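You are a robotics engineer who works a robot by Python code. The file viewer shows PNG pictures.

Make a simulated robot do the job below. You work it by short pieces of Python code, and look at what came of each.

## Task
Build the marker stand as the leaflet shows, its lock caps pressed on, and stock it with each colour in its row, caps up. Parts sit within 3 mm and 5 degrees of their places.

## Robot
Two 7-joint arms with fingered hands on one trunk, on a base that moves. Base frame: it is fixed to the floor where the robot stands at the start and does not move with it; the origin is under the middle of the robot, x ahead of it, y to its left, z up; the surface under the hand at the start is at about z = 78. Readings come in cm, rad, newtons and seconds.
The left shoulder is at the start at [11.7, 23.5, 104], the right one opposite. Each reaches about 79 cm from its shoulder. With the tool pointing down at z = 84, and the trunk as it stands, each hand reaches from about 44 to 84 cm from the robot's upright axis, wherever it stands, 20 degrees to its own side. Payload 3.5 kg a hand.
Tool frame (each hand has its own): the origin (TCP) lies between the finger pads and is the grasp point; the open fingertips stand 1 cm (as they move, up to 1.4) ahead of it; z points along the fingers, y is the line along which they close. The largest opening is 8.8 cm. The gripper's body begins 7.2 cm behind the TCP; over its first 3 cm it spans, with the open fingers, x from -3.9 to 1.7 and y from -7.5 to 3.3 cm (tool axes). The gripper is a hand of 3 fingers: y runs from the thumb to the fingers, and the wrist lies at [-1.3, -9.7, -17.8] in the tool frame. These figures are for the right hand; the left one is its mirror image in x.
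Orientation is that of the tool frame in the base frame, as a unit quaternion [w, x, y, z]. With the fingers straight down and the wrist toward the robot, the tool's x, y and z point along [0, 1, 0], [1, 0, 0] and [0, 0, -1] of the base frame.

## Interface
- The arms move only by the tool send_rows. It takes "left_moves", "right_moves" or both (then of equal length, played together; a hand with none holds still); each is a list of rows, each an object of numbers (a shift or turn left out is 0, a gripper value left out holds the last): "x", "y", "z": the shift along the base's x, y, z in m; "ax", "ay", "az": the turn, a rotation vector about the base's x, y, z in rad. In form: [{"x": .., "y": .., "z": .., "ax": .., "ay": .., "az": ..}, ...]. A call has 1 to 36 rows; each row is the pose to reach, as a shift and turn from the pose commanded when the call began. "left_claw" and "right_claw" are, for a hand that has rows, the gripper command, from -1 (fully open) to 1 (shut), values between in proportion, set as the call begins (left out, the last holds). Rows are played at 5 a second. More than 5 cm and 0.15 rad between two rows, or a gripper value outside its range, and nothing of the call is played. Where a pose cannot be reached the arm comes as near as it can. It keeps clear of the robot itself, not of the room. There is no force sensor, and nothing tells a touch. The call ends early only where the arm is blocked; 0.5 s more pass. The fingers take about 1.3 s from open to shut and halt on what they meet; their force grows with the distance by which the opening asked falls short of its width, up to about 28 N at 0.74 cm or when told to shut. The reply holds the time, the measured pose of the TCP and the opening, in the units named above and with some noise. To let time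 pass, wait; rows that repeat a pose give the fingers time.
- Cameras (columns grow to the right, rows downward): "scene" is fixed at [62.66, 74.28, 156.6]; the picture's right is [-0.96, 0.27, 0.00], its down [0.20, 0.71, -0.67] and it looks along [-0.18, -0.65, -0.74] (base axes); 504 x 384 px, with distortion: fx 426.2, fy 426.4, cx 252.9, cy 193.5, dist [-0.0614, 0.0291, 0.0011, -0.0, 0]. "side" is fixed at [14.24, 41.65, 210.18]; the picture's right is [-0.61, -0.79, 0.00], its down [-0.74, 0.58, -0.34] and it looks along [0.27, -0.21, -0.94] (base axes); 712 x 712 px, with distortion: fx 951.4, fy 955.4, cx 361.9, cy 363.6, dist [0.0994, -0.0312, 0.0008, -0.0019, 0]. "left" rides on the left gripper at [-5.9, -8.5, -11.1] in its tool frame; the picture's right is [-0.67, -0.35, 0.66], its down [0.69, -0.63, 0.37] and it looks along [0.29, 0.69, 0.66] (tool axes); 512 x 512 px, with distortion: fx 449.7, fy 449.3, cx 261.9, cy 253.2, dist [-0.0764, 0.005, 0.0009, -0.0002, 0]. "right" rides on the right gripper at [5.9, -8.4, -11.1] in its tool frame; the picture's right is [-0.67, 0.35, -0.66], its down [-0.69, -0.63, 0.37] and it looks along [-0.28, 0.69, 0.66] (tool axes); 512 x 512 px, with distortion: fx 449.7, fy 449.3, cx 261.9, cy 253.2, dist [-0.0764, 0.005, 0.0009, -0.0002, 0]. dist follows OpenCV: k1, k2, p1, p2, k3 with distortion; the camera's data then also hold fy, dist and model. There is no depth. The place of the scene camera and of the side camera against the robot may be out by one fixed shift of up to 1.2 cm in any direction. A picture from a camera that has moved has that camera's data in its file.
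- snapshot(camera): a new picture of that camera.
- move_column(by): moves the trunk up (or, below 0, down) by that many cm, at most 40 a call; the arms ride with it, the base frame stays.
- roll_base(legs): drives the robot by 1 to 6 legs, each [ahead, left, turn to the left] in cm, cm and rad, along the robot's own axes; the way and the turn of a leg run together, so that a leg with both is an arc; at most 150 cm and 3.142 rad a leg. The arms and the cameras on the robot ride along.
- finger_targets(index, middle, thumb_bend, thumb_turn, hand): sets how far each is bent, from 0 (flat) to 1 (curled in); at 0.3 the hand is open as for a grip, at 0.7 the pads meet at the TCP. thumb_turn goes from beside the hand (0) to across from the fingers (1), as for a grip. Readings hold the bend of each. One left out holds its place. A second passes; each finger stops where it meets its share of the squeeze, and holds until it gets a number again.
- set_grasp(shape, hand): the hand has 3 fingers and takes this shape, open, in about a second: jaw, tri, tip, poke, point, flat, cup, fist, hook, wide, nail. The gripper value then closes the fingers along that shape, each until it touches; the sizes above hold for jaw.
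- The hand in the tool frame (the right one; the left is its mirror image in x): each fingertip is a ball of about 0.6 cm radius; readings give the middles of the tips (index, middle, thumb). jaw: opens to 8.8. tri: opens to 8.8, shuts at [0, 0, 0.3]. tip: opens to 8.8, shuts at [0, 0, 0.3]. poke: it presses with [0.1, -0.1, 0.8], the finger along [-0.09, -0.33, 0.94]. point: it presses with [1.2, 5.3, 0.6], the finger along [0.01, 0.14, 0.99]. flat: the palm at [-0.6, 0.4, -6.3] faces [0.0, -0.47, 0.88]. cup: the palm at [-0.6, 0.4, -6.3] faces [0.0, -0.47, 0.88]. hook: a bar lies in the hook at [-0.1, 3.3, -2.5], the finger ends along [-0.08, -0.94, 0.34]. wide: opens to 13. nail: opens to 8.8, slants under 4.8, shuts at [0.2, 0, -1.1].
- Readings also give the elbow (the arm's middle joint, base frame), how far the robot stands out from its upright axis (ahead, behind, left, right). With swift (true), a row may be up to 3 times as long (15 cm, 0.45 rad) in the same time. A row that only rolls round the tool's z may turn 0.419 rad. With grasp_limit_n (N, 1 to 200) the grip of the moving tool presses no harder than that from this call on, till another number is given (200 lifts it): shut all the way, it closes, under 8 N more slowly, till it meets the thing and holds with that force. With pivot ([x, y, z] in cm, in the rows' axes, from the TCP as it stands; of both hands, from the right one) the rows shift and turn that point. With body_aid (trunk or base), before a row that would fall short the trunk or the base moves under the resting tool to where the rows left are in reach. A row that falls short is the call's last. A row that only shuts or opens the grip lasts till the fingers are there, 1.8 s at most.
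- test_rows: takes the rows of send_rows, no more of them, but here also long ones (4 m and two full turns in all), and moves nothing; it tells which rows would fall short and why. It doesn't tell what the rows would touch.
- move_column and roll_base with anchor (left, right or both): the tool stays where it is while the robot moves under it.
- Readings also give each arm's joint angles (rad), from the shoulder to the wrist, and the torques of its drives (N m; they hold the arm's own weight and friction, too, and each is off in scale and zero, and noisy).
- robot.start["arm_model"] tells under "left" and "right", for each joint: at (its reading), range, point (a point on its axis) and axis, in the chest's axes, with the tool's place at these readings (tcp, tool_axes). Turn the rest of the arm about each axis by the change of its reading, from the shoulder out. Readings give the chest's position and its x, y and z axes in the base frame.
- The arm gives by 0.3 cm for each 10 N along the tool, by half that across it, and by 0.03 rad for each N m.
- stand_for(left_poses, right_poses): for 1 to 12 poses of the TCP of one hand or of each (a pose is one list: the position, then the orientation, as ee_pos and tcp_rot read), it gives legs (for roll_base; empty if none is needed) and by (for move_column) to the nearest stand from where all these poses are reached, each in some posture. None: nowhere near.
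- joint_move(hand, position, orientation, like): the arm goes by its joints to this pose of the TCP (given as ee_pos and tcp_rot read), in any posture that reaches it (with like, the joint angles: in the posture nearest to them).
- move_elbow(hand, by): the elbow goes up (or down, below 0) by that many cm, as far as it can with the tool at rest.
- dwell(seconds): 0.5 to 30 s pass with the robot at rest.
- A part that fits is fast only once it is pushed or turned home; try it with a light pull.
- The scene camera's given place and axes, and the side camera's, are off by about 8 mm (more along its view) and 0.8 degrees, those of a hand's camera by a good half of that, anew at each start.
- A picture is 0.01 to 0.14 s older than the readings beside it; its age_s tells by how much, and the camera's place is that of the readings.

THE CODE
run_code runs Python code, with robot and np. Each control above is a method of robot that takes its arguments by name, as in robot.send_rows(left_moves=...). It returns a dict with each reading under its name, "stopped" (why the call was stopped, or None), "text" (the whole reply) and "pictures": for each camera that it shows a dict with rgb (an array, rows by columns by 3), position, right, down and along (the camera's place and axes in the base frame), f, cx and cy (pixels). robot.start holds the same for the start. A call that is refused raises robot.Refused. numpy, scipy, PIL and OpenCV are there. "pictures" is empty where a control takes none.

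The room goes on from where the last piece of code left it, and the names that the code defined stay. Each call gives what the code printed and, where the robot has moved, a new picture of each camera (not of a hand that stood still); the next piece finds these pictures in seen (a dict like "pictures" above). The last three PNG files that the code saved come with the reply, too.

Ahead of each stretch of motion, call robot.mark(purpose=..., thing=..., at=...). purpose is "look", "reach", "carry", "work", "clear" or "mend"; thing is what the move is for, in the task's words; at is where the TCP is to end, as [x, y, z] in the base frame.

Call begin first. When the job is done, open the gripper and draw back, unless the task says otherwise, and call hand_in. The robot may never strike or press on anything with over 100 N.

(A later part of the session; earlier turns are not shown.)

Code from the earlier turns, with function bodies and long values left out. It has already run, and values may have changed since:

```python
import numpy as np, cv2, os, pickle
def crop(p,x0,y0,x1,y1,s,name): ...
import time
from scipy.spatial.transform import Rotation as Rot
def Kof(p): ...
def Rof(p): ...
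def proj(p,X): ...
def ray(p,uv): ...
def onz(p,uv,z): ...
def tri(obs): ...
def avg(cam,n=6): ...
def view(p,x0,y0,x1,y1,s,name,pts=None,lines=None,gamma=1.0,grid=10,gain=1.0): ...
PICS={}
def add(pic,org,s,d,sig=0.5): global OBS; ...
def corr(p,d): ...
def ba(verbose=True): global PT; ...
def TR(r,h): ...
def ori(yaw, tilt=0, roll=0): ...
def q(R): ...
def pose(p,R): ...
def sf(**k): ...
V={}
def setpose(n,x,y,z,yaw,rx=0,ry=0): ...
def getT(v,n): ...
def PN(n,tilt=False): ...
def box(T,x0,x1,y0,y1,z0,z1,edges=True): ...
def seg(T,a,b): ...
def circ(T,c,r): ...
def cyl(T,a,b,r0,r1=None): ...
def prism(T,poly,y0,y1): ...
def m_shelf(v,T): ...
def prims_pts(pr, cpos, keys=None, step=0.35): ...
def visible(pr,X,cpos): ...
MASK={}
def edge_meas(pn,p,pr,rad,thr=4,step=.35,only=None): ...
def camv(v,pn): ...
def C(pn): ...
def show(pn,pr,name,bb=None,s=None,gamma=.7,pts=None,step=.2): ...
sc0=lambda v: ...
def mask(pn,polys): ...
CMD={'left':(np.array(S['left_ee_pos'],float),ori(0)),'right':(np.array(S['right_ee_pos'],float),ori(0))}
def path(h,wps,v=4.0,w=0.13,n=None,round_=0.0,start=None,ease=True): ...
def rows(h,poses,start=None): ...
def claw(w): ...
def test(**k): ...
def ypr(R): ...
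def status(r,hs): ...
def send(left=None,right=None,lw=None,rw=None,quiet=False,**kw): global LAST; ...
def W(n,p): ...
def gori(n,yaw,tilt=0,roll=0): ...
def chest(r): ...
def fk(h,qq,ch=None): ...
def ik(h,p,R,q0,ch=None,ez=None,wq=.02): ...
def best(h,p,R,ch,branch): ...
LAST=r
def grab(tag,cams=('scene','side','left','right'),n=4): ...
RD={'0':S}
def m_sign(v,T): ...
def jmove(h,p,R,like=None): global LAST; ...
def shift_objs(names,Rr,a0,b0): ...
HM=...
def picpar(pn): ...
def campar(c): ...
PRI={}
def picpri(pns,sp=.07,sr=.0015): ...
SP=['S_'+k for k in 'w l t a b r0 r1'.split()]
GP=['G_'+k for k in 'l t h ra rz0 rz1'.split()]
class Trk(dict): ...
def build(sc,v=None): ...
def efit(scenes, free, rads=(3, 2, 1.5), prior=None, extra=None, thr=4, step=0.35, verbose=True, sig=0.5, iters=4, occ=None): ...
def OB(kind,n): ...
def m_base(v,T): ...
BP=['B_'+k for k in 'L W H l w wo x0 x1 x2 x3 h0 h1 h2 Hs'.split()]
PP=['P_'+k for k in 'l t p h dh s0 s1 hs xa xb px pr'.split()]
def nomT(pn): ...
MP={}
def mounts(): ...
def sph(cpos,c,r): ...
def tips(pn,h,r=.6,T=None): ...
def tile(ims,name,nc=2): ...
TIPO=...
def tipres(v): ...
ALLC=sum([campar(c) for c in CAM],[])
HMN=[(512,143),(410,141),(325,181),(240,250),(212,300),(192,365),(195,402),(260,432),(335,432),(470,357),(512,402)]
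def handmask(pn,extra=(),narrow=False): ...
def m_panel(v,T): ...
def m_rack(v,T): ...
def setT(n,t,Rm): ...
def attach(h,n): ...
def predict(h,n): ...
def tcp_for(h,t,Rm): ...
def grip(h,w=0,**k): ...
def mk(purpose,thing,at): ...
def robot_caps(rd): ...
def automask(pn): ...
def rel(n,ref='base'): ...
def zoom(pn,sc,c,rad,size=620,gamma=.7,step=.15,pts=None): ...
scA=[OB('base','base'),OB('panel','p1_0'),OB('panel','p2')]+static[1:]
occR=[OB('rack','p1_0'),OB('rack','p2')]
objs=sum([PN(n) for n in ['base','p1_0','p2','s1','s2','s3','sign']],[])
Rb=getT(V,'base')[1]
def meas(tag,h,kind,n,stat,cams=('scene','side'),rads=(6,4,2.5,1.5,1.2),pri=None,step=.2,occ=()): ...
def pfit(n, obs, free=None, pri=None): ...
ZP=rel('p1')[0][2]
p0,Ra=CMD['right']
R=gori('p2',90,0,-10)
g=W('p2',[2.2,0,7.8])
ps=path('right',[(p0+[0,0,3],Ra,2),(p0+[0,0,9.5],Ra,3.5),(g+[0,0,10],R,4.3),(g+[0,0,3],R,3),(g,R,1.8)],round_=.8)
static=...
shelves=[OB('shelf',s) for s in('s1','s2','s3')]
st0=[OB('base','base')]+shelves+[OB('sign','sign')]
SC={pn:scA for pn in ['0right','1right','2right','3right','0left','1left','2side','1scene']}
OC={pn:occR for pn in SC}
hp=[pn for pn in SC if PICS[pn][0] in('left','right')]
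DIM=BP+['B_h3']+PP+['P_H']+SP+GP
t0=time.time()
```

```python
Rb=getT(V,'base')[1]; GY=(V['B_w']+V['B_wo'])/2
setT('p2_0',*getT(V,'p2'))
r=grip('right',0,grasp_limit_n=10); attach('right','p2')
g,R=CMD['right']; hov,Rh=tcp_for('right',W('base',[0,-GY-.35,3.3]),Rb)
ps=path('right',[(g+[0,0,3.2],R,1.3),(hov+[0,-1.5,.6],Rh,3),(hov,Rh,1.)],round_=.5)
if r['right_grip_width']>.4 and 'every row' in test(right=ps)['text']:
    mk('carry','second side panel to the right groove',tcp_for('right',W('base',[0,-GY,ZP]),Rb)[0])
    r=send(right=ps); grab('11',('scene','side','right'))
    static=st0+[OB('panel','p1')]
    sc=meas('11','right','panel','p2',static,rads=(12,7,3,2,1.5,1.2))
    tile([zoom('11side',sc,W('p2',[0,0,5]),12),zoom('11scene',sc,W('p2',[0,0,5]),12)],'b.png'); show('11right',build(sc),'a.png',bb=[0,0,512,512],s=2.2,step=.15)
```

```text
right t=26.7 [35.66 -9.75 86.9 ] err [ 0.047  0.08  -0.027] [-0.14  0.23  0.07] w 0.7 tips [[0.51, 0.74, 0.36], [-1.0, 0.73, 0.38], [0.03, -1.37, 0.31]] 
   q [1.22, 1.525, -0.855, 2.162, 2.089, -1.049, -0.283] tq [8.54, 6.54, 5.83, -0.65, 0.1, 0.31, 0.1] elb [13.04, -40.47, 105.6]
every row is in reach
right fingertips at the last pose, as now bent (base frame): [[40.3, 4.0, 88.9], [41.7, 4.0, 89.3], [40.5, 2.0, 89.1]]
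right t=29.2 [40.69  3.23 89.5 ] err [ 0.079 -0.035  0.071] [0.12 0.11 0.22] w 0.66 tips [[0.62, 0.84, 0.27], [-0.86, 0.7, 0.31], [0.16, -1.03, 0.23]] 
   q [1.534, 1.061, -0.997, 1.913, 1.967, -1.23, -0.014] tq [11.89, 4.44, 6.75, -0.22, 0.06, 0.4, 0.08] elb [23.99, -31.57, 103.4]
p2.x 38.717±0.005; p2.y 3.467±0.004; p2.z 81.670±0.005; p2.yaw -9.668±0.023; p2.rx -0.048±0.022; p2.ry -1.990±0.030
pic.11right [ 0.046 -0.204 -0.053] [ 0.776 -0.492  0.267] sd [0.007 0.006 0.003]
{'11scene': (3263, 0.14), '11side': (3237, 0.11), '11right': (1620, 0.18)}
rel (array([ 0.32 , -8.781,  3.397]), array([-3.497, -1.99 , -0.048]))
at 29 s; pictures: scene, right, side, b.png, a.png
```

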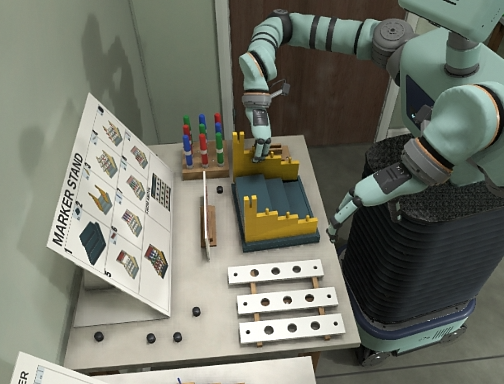

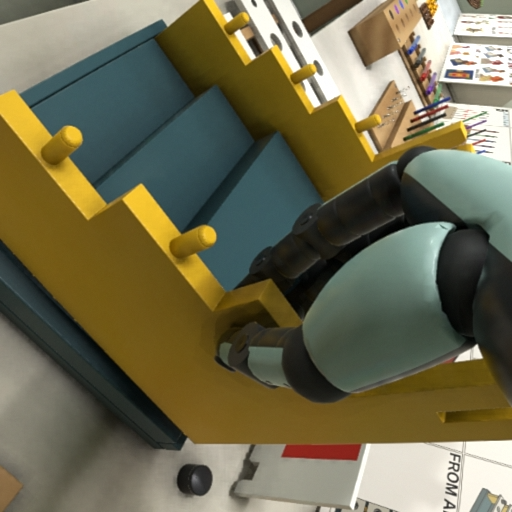

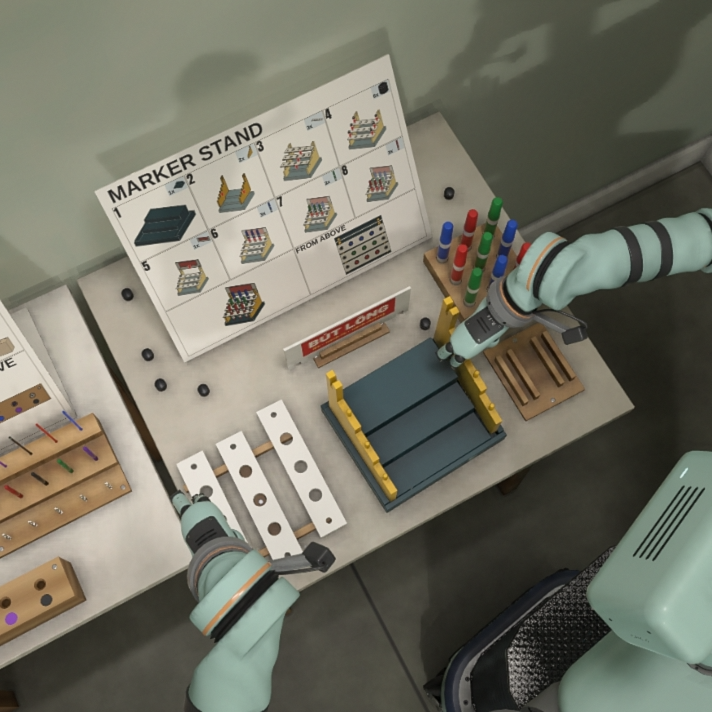

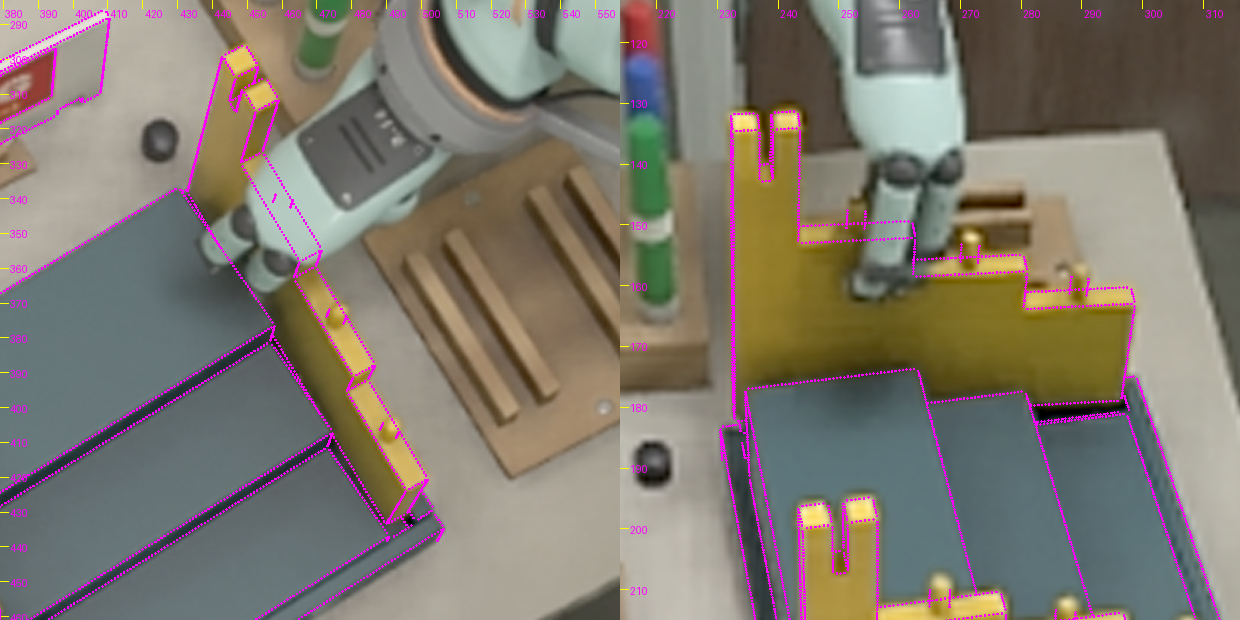

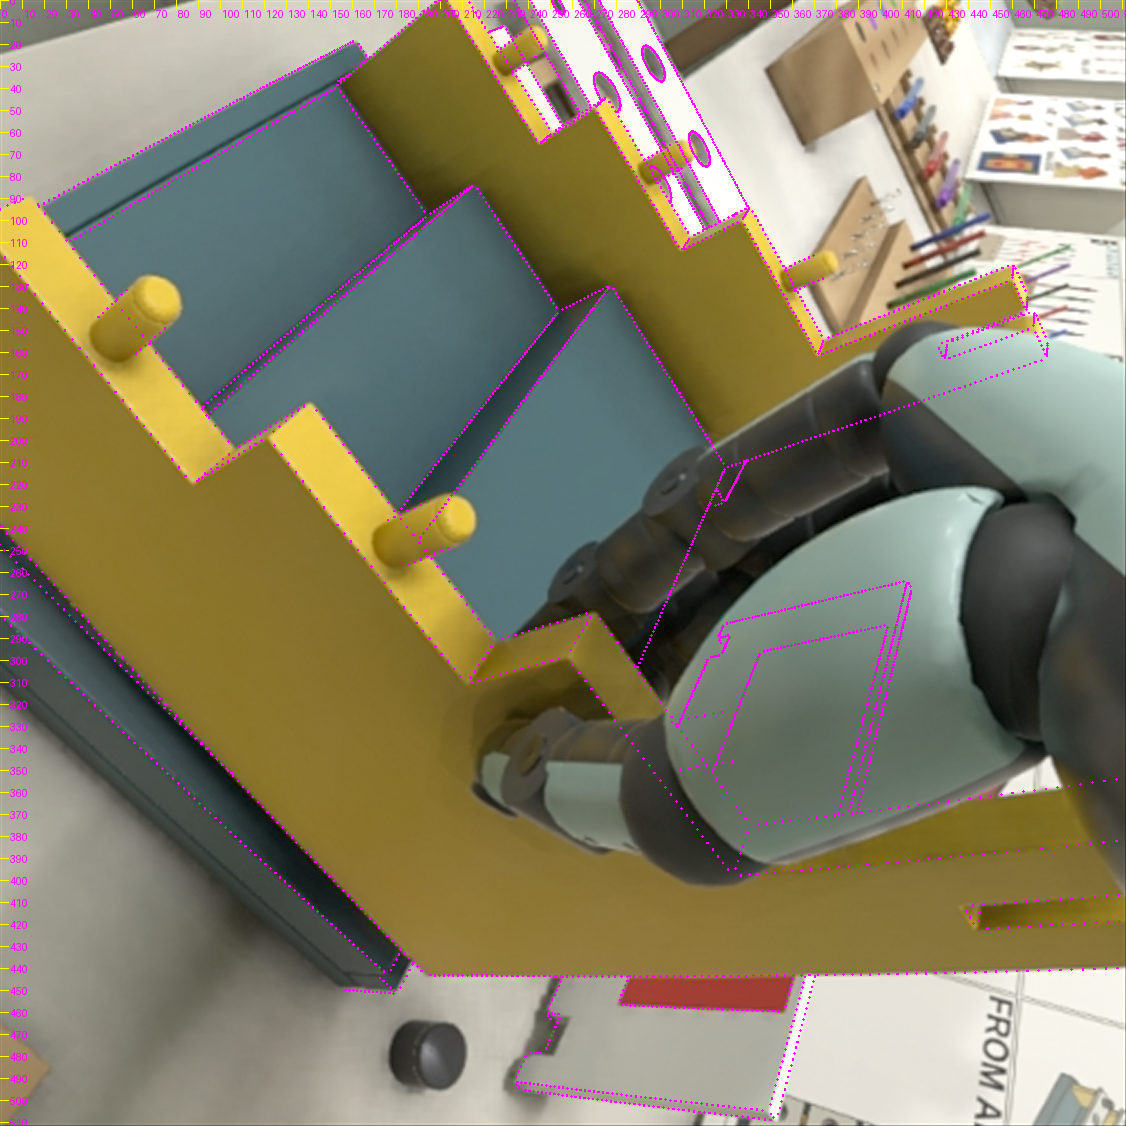

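```python
attach('right','p2')
b,Ra=tcp_for('right',W('base',[0,-GY-.02,3.0]),Rb)
r=send(right=path('right',[(b,Ra)],n=4)); grab('12',('scene','side','right'))
sc=meas('12','right','panel','p2',static,rads=(10,6,3,2,1.5,1.2))
```

```text
right t=30.5 [40.64  3.72 88.95] err [ 0.038  0.022 -0.011] [ 0.17 -0.02  0.19] w 0.65 tips [[0.62, 0.84, 0.27], [-0.86, 0.7, 0.31], [0.16, -1.03, 0.23]] 
   q [1.524, 1.035, -0.99, 1.866, 2.04, -1.253, -0.099] tq [12.09, 4.04, 6.77, -0.42, 0.22, 0.3, 0.09] elb [24.33, -30.9, 102.85]
p2.x 38.395±0.005; p2.y 3.832±0.004; p2.z 81.186±0.005; p2.yaw -6.914±0.023; p2.rx 0.562±0.022; p2.ry -0.100±0.032
pic.12right [ 0.096  0.008 -0.035] [-1.78   0.469  3.578] sd [0.006 0.006 0.003]
{'12scene': (3120, 0.14), '12side': (3189, 0.11), '12right': (1633, 0.16)}
rel (array([-0.039, -8.452,  2.913]), array([-0.743, -0.1  ,  0.562]))
at 30 s; pictures: scene, right, side
```

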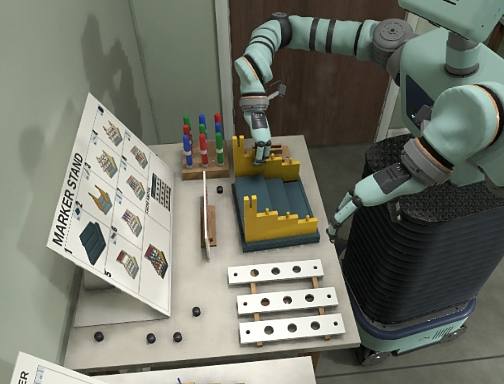

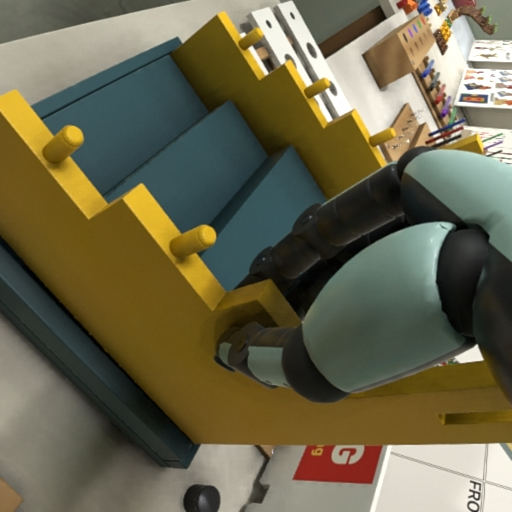

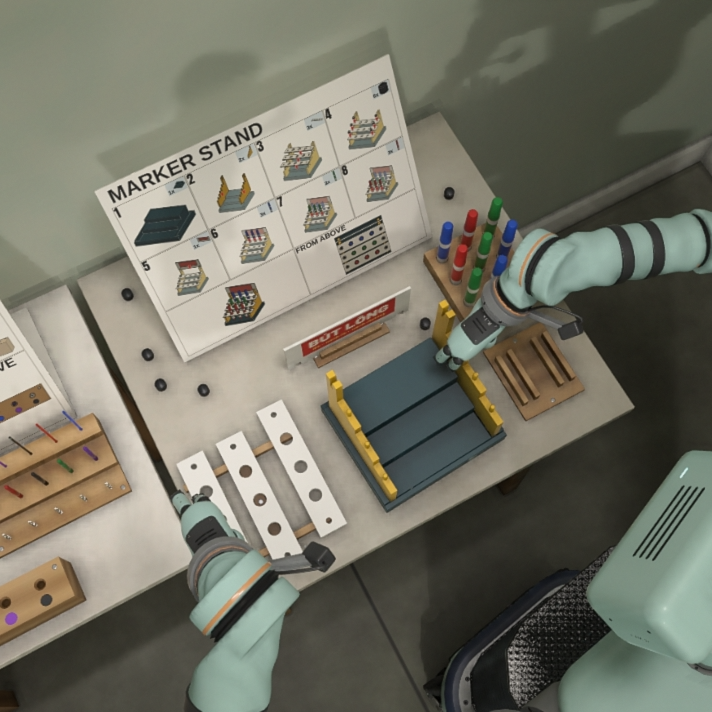

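```python
attach('right','p2')
a,Ra=tcp_for('right',W('base',[0,-GY+.01,2.95]),Rb); b,_=tcp_for('right',W('base',[0,-GY+.01,ZP-.3]),Rb)
r=send(right=[(a,Ra)]*2+path('right',[(b,Ra)],n=5,start=(a,Ra))); grab('13',('scene','side','right'))
sc=meas('13','right','panel','p2',static,rads=(12,7,3,2,1.5,1.2))
tile([zoom('13side',sc,W('p2',[0,0,5]),12),zoom('13scene',sc,W('p2',[0,0,5]),12)],'b.png')
```

```text
right t=32.1 [40.53  3.84 87.41] err [-0.137  0.023  0.276] [ 0.23 -0.05 -0.13] w 0.43 tips [[0.49, 0.76, 0.26], [-0.99, 0.75, 0.31], [0.01, -0.99, 0.2]] 
   q [1.497, 1.016, -1.002, 1.859, 2.009, -1.241, -0.117] tq [9.8, 3.2, 3.78, -0.05, 0.16, -0.22, 0.06] elb [24.36, -30.61, 102.35]
p2.x 38.413±0.006; p2.y 3.805±0.006; p2.z 79.657±0.006; p2.yaw -6.185±0.027; p2.rx -0.778±0.042; p2.ry -0.006±0.038
pic.13right [ 0.006 -0.053 -0.08 ] [ 0.72 -0.45 -1.38] sd [0.006 0.006 0.003]
{'13scene': (3108, 0.14), '13side': (3166, 0.11), '13right': (1436, 0.2)}
rel (array([-0.019, -8.478,  1.383]), array([-0.015, -0.006, -0.778]))
at 32 s; pictures: scene, right, side, b.png
```

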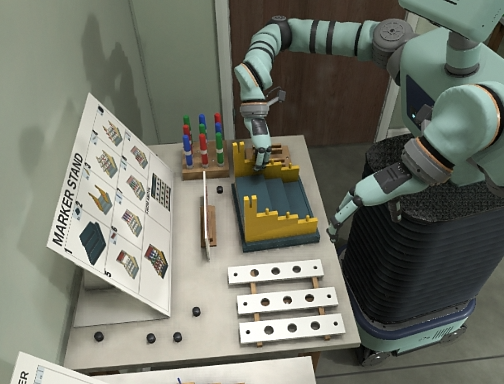

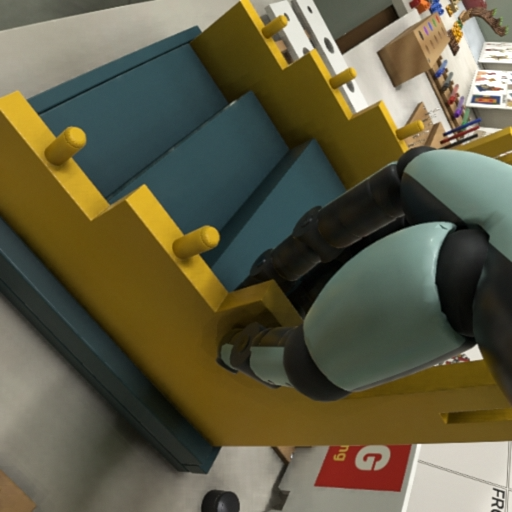

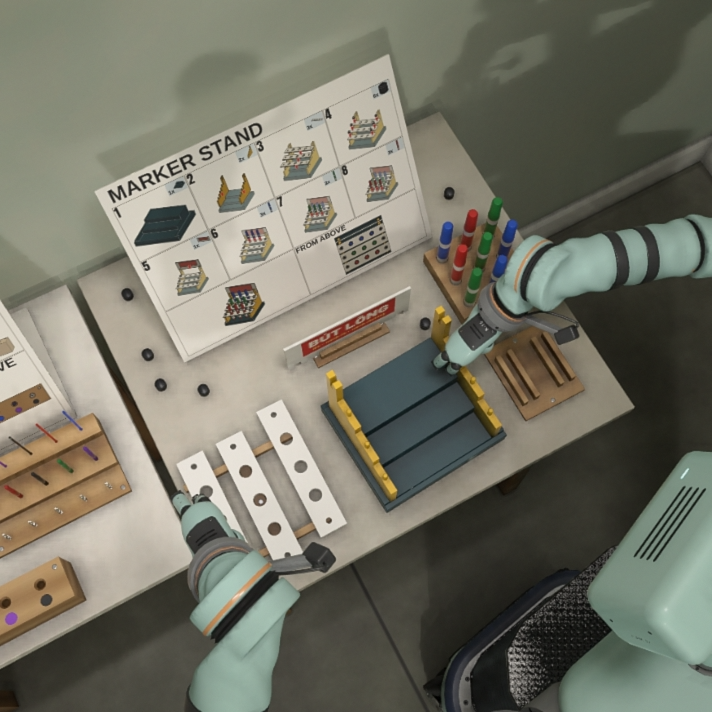

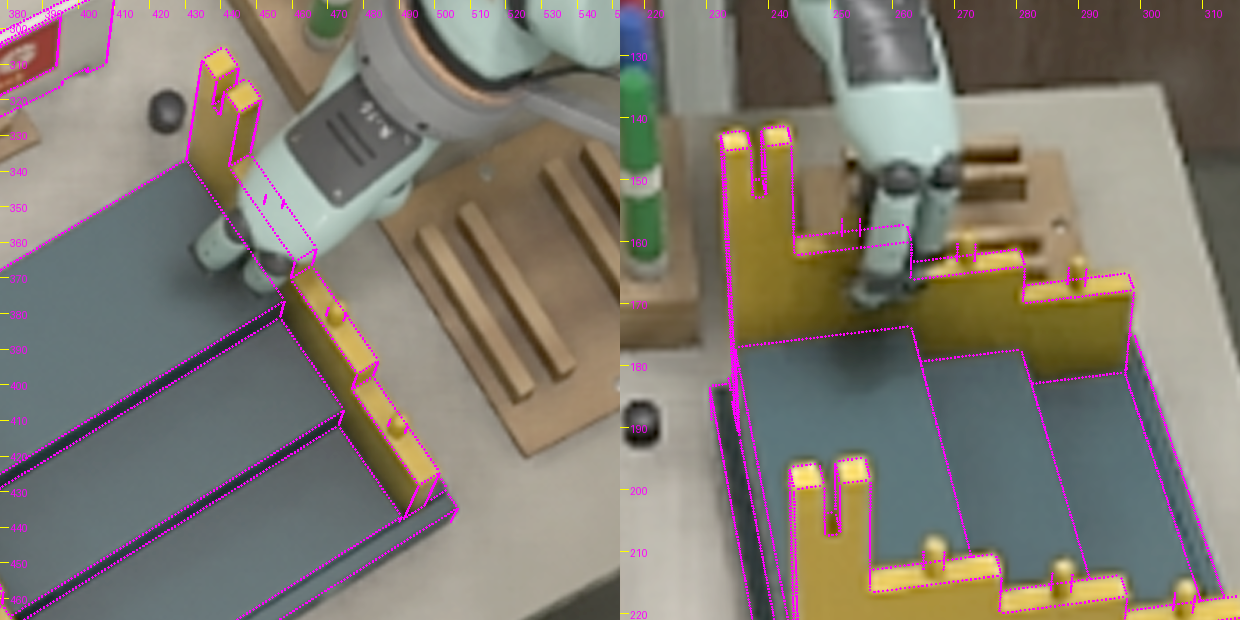

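```python
p0,Ra=CMD['right']; park=np.array([38.,-7.,99.]); Rp=gori('base',90,0,-10)
mk('clear','second side panel',park)
r=send(right=[(p0+[0,0,.3],Ra)]*3,rw=3.2,quiet=True)
RL=gori('s1',0); gL=W('s1',[0,0,0]); preL=gL+[0,0,6.5]
pl=path('left',[(preL+[-1,3,9],ori(-75)),(preL,RL)],round_=1.)
pr=path('right',[(p0+[0,0,3],Ra,1.5),(p0+[0,0,8],Ra,2.5),(park,Rp,2.5)],round_=.6); pr+= [pr[-1]]*(len(pl)-len(pr))
x=np.array(LAST['left_joint angles'])
for p_,R_ in pl+[(gL,RL)]: x,e,pts=ik('left',p_,R_,x,wq=.05)
print(len(pl),x,e,pts[3])
if 'every row' in test(left=pl,right=pr)['text']:
    mk('reach','first shelf',gL)
    r=send(left=pl,right=pr,lw=5.4); grab('14')
```

```text
15 [ 1.067  0.764 -0.384  1.436  2.248 -2.034 -0.425] 4.8463645877298625e-05 [21.669 49.122 89.731]
every row is in reach
left fingertips at the last pose, as now bent (base frame): [[42.5, 23.7, 86.5], [43.8, 23.4, 86.4], [44.7, 33.4, 86.6]]
right fingertips at the last pose, as now bent (base frame): [[37.8, -4.8, 98.6], [39.2, -4.9, 98.9], [37.8, -9.2, 98.7]]
left t=38.0 [43.97 28.62 86.6 ] err [0.068 0.085 0.081] [-0.22  0.13  0.06] w 5.55 tips [[-0.53, 3.3, 0.33], [0.85, 3.27, 0.36], [-0.01, -3.27, 0.29]] 
   q [1.196, 0.874, -0.438, 1.48, 2.412, -2.056, -0.311] tq [13.19, 6.41, 4.37, 1.49, 0.29, 0.33, 0.05] elb [22.82, 50.55, 94.25]
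right t=38.0 [38.15 -6.96 98.94] err [ 0.15  0.04 -0.06] [ 0.08  0.   -0.04] w 3.06 tips [[0.48, 2.16, 0.29], [-0.89, 2.16, 0.35], [0.0, -2.24, 0.27]] 
   q [1.562, 1.41, -0.824, 1.967, 2.393, -1.405, -0.148] tq [10.01, 4.48, 5.76, -1.68, 0.15, 0.27, 0.11] elb [16.87, -37.32, 108.73]
at 38 s; pictures: scene, right, left, side
```

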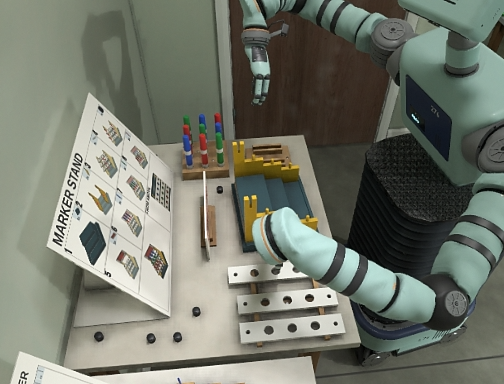

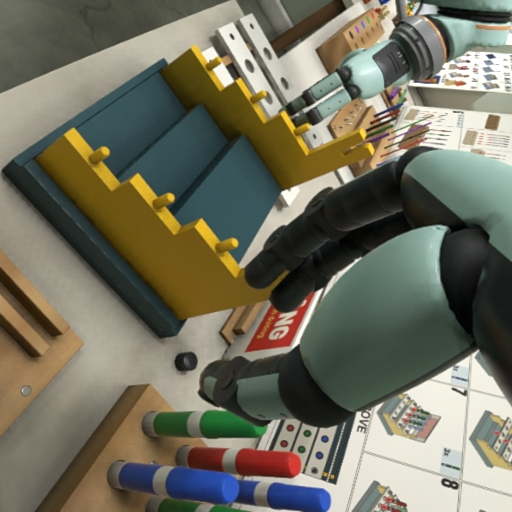

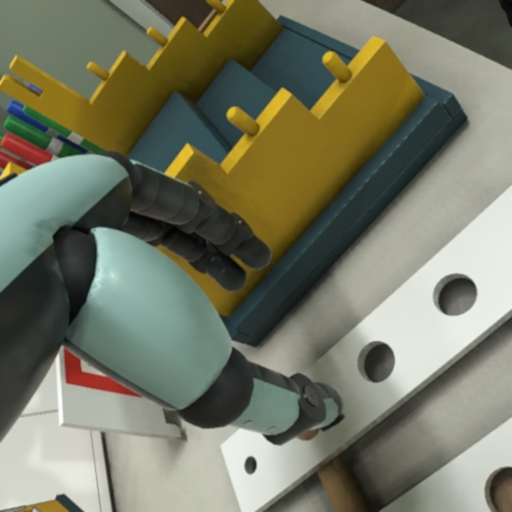

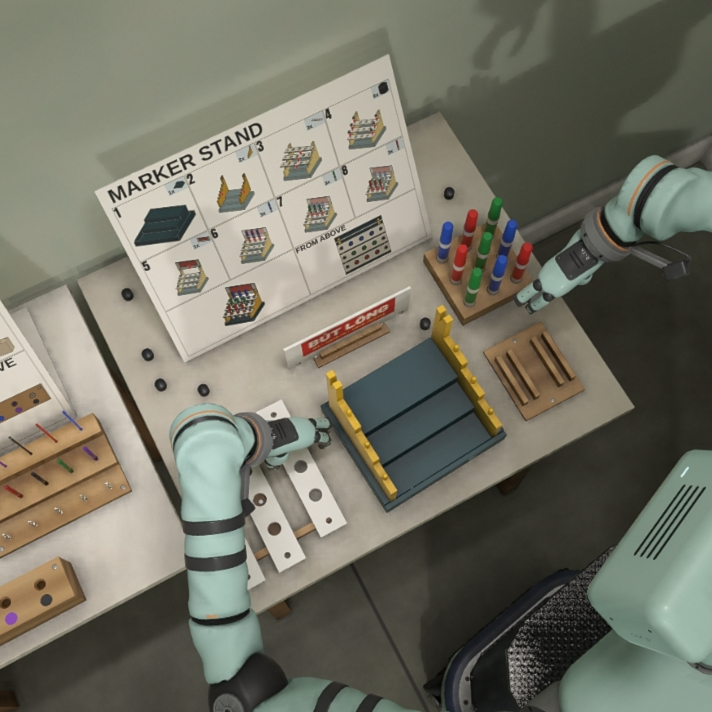

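```python
for c in ('scene','side','left','right'): automask('14'+c)
mask('14left',[[(523-x,y) for x,y in HMN],[(523-x,y) for x,y in [(245,225),(245,300),(175,385),(175,425),(240,450),(300,420),(320,200)]]])
mask('14right',[HMN,[(275,90),(400,10),(512,0),(512,60),(420,90),(300,130)]])
stand=[OB('base','base'),OB('panel','p1'),OB('panel','p2')]; allst=stand+shelves+[OB('sign','sign')]
efit({'14left':allst},picpri(['14left'],.2,.006),rads=(14,9,5,3,2,1.5),step=.2)
efit({'14right':allst},picpri(['14right'],.1,.002),rads=(6,4,2,1.5),step=.2)
show('14left',build(allst)+tips('14left','left'),'a.png',bb=[0,0,512,512],s=2.4,step=.15)
show('14right',build(allst)+tips('14right','left'),'b.png',bb=[0,0,400,400],s=3,step=.15)
```

```text
pic.14left [-0.165 -0.101 -0.038] [ 0.859 -1.022  3.896] sd [0.007 0.006 0.003]
{'14left': (1491, 0.29)}

pic.14right [-0.032 -0.134  0.047] [-0.944 -1.737 -1.022] sd [0.01  0.008 0.009]
{'14right': (2070, 0.19)}
at 38 s; pictures: a.png, b.png
```

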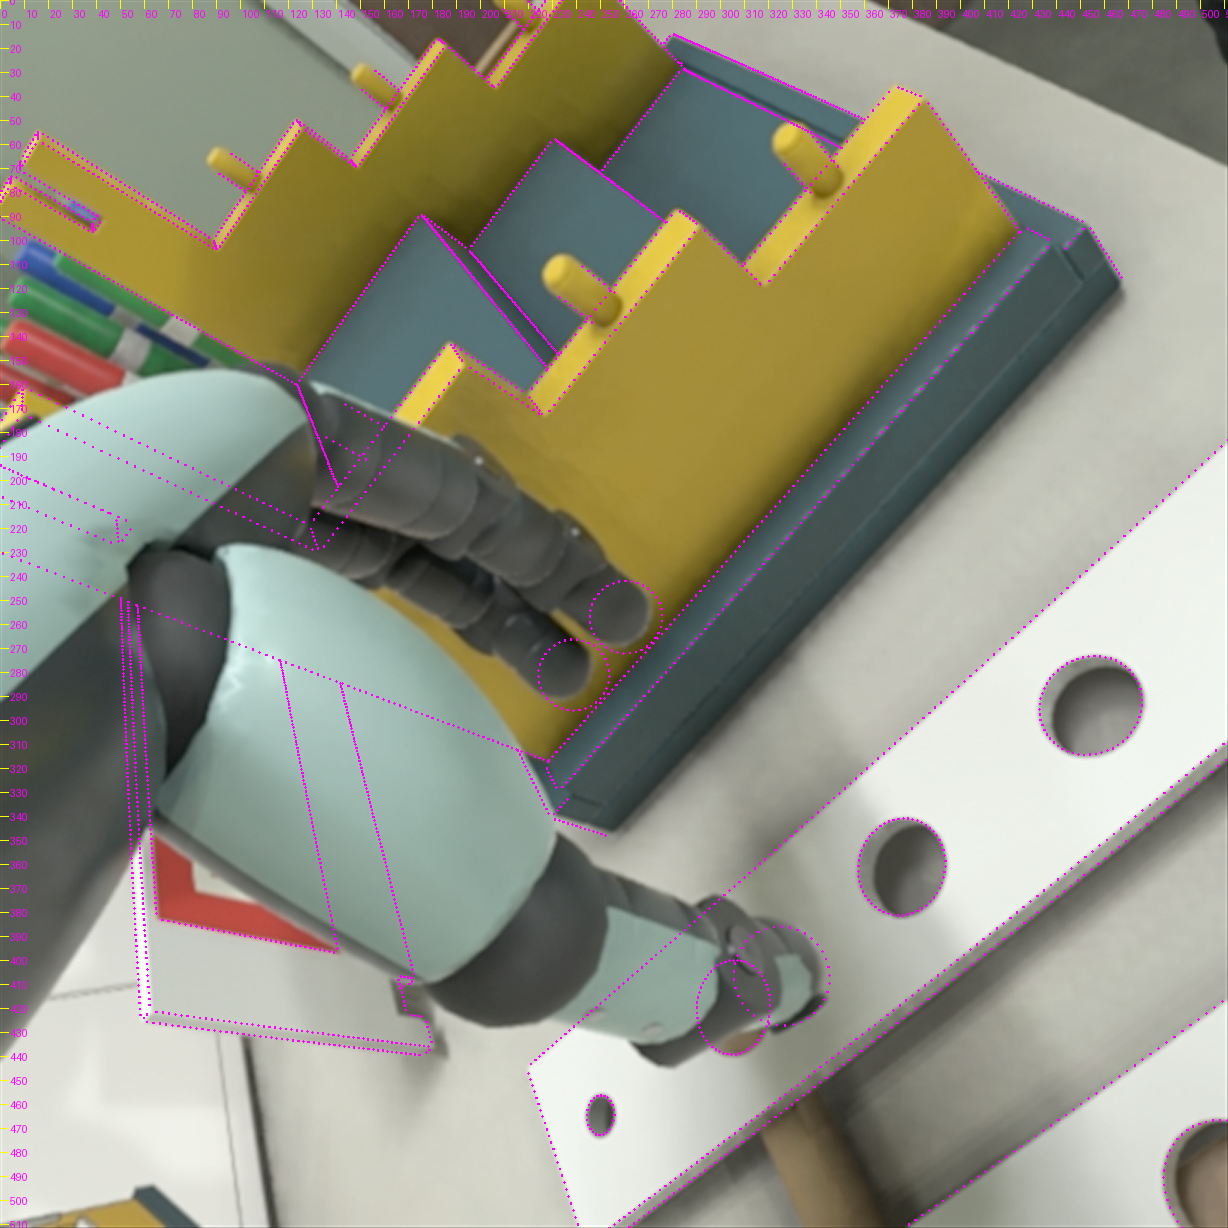

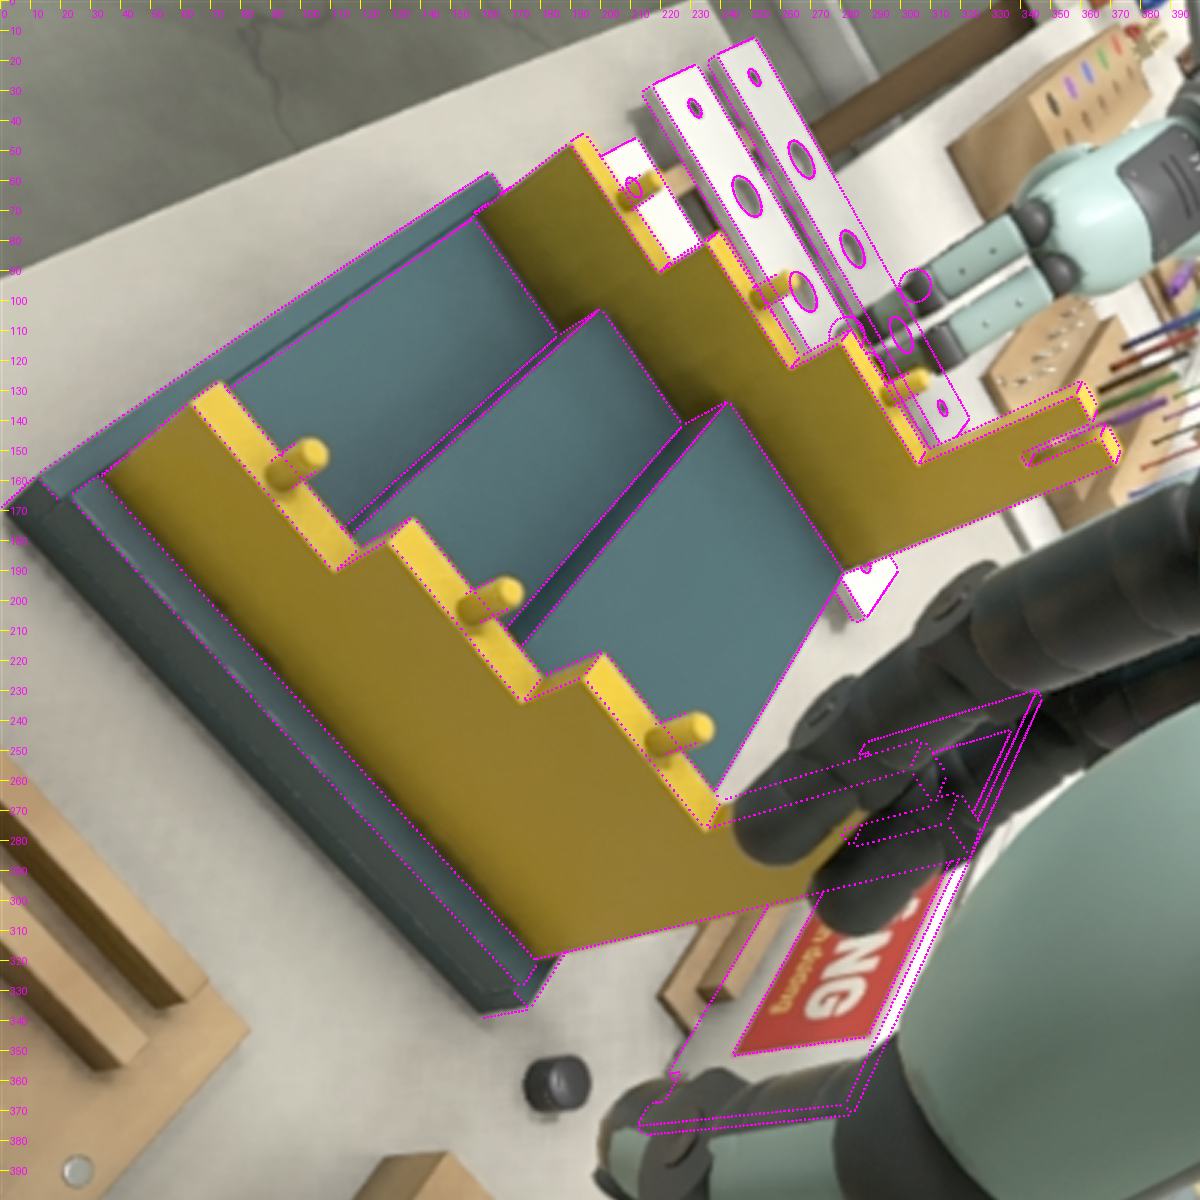

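```python
def trueT(pn):
    c,p=PICS[pn]; pc=C(pn); pm=corr(p,np.array([V[k] for k in campar(c)])); t,Rt=nomT(pn)
    D=Rof(pc).T@Rof(pm); return np.array(pc['position'])+D@(t-pm['position']),D@Rt
def tips(pn,h,r=.6,T=None):
    c=PICS[pn][0]; tag=pn[:-len(c)]; rd=RD[tag]
    t,R=T or (trueT(tag+h) if tag+h in PICS else (TR(rd,h)[0],TR(rd,h)[1].as_matrix()))
    return [sph(C(pn)['position'],t+R@np.array(f),r) for f in rd[h+'_fingertips']]
def herr(pn):
    h=PICS[pn][0]; t,R=trueT(pn); e=t-CMD[h][0]; a=np.degrees((Rot.from_matrix(R)*CMD[h][1].inv()).as_rotvec()); print(pn,'true',t,'true-cmd',e,a); return e
TIPO+=[('14left','left',0,(258.5,256)),('14left','left',1,(233,278)),('14right','right',0,(258,274)),('14right','right',1,(286,297))]
SC={'0left':shelves,'1left':shelves,'14left':allst,'14right':allst,'14side':allst,'14scene':allst}
efit(SC,PN('p1',True)+PN('p2',True)+campar('left')+picpri(['0left','1left','14left','14right'],.09),rads=(2,1.5,1.2),step=.2,iters=3,extra=tipres); print(rel('p1'),rel('p2'),tipres(V))
herr('14left');herr('14right')
def peg(side,i,dz=0): return W('p1' if side>0 else 'p2',[V['P_px']+i*V['P_p'],0,V['P_h']+i*V['P_dh']+dz])
for i in range(3): print(i,Rb.T@(peg(1,i,1.5)-W('base',[0,0,0])),Rb.T@(peg(-1,i,1.5)-W('base',[0,0,0])),np.linalg.norm(peg(1,i,1.5)-peg(-1,i,1.5)),2*V['S_a'])
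show('14left',build(allst)+tips('14left','left')+[circ(getT(V,n),[V['P_px']+i*V['P_p'],0,V['P_h']+i*V['P_dh']+1.6],.25) for n in('p1','p2') for i in range(3)],'a.png',bb=[140,20,400,300],s=4.5,step=.1)
```

```text
p1.x 40.239±0.005; p1.y 20.587±0.011; p1.z 79.675±0.004; p1.yaw -6.103±0.047; p1.rx -0.004±0.074; p1.ry -0.093±0.031; p2.x 38.417±0.005; p2.y 3.810±0.012; p2.z 79.662±0.005; p2.yaw -6.249±0.049; p2.rx -0.113±0.086; p2.ry 0.008±0.032
cam.left [-0.001  0.304 -0.641] [-6.348  0.445  9.369] sd [0.034 0.034 0.053]
pic.0left [ 0.042 -0.006 -0.057] [-0.982 -0.194 -0.543] sd [0.055 0.054 0.057]
pic.1left [ 0.138 -0.081  0.058] [ 0.44   0.905 -0.888] sd [0.05  0.054 0.055]
pic.14left [-0.158 -0.077 -0.028] [ 1.137 -0.6    2.096] sd [0.034 0.034 0.053]
pic.14right [-0.055 -0.097  0.04 ] [-0.268 -1.33  -0.987] sd [0.011 0.01  0.01 ]
{'0left': (394, 0.08), '1left': (551, 0.07), '14left': (1476, 0.26), '14right': (2073, 0.16), '14side': (2651, 0.14), '14scene': (2362, 0.14)}
(array([-0.007,  8.404,  1.402]), array([ 0.068, -0.093, -0.004])) (array([-0.015, -8.472,  1.389]), array([-0.079,  0.008, -0.113])) [-0.073  0.524 -0.687 -0.562  0.353  0.045  0.172  1.517 -0.261 -0.156 -0.036  0.41  -1.29  -0.715  1.255  0.684  1.193 -0.836 -1.955  0.359]
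14left true [44.068 28.288 86.713] true-cmd [ 0.166 -0.247  0.194] [-0.177 -0.022  0.011]
14right true [38.085 -6.882 99.023] true-cmd [0.085 0.118 0.023] [ 0.07  -0.079 -0.121]
0 [-5.725  8.397  8.282] [-5.721 -8.451  8.279] 16.84850473969377 16.899491501164157
1 [-1.256  8.403 10.284] [-1.249 -8.453 10.273] 16.85612587486831 16.899491501164157
2 [ 3.212  8.408 12.285] [ 3.224 -8.455 12.267] 16.8637513676917 16.899491501164157
at 38 s; pictures: a.png
```

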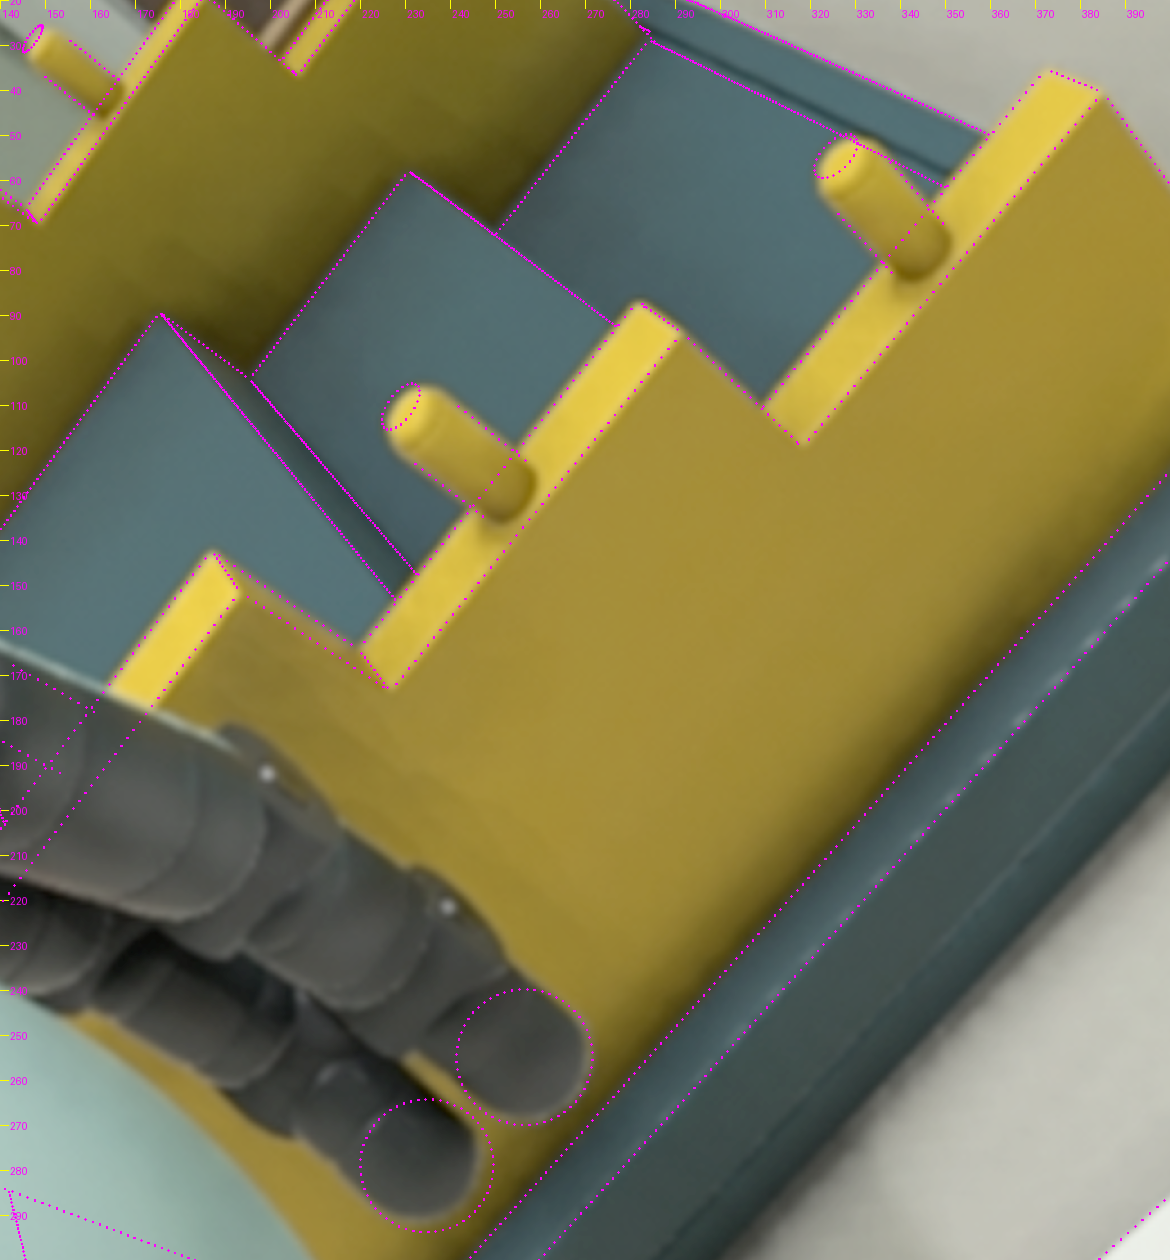

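```python
eL=np.array([.13,-.2,.15]); g=W('s1',[0,0,.02])-eL
mk('reach','first shelf',g)
r=send(left=path('left',[(g+[0,0,2],RL,2.),(g,RL,1.)])); grab('15')
HML=[[(523-x,y) for x,y in HMN],[(523-x,y) for x,y in [(245,225),(245,300),(175,385),(175,425),(240,450),(300,420),(320,200)]]]
def automask(pn):
    c=PICS[pn][0]; rd=RD[pn[:-len(c)]]
    p=C(pn); m=np.zeros(p['rgb'].shape[:2],np.uint8); caps=robot_caps(rd); n=len(caps)//2
    if c in ('left','right'):
        caps=caps[n:] if c=='left' else caps[:n]; w=rd[c+'_grip_width']
        pls=[HM] if w>7 else [HMN] if w<3.6 else [HMN,[(245,225),(245,300),(175,385),(175,425),(240,450),(300,420),(320,200)]]
        for pl in pls: cv2.fillPoly(m,[np.array(pl if c=='right' else [(523-x,y) for x,y in pl],np.int32)],1)
    for a,b,r in caps:
        for s in np.linspace(0,1,14):
            X=a+(b-a)*s; d=(X-p['position'])@p['along']
            if d>6 and d/np.linalg.norm(X-p['position'])>.65:
                u=proj(p,X); cv2.circle(m,(int(u[0]),int(u[1])),int(r*p['f']/d+1),1,-1)
    MASK[pn]=m>0
def locate(pn,sc,rads=(12,8,5,3,2,1.5),occ=(),sp=.15,sr=.003,step=.2):
    automask(pn); efit({pn:sc},picpri([pn],sp,sr),rads=rads,step=step,occ={pn:list(occ)},iters=3); return herr(pn)
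e=locate('15left',allst)
t,R_=trueT('15left'); ts,Rs=getT(V,'s1'); print([Rs.T@(t+R_@np.array(f)-ts) for f in LAST['left_fingertips']])
show('15left',build(allst)+tips('15left','left'),'a.png',bb=[0,0,512,512],s=2.4,step=.15)
```

```text
left t=39.4 [43.71 28.8  80.01] err [-0.062  0.065  0.121] [-0.22  0.13  0.06] w 5.55 tips [[-0.53, 3.3, 0.33], [0.85, 3.27, 0.36], [-0.01, -3.27, 0.29]] 
   q [1.068, 0.808, -0.419, 1.464, 2.269, -1.986, -0.44] tq [13.09, 6.33, 4.35, 2.19, 0.35, 0.25, 0.08] elb [21.24, 50.47, 90.44]

pic.15left [-0.167 -0.102  0.062] [0.748 0.802 1.707] sd [0.006 0.005 0.004]
{'15left': (731, 0.35)}
15left true [43.843 28.467 80.152] true-cmd [ 0.071 -0.269  0.263] [-0.191  0.082 -0.077]
[array([ 3.378, -0.581, -0.185]), array([ 3.35 ,  0.799, -0.216]), array([-3.191, -0.052, -0.168])]
at 39 s; pictures: scene, left, side, a.png
```

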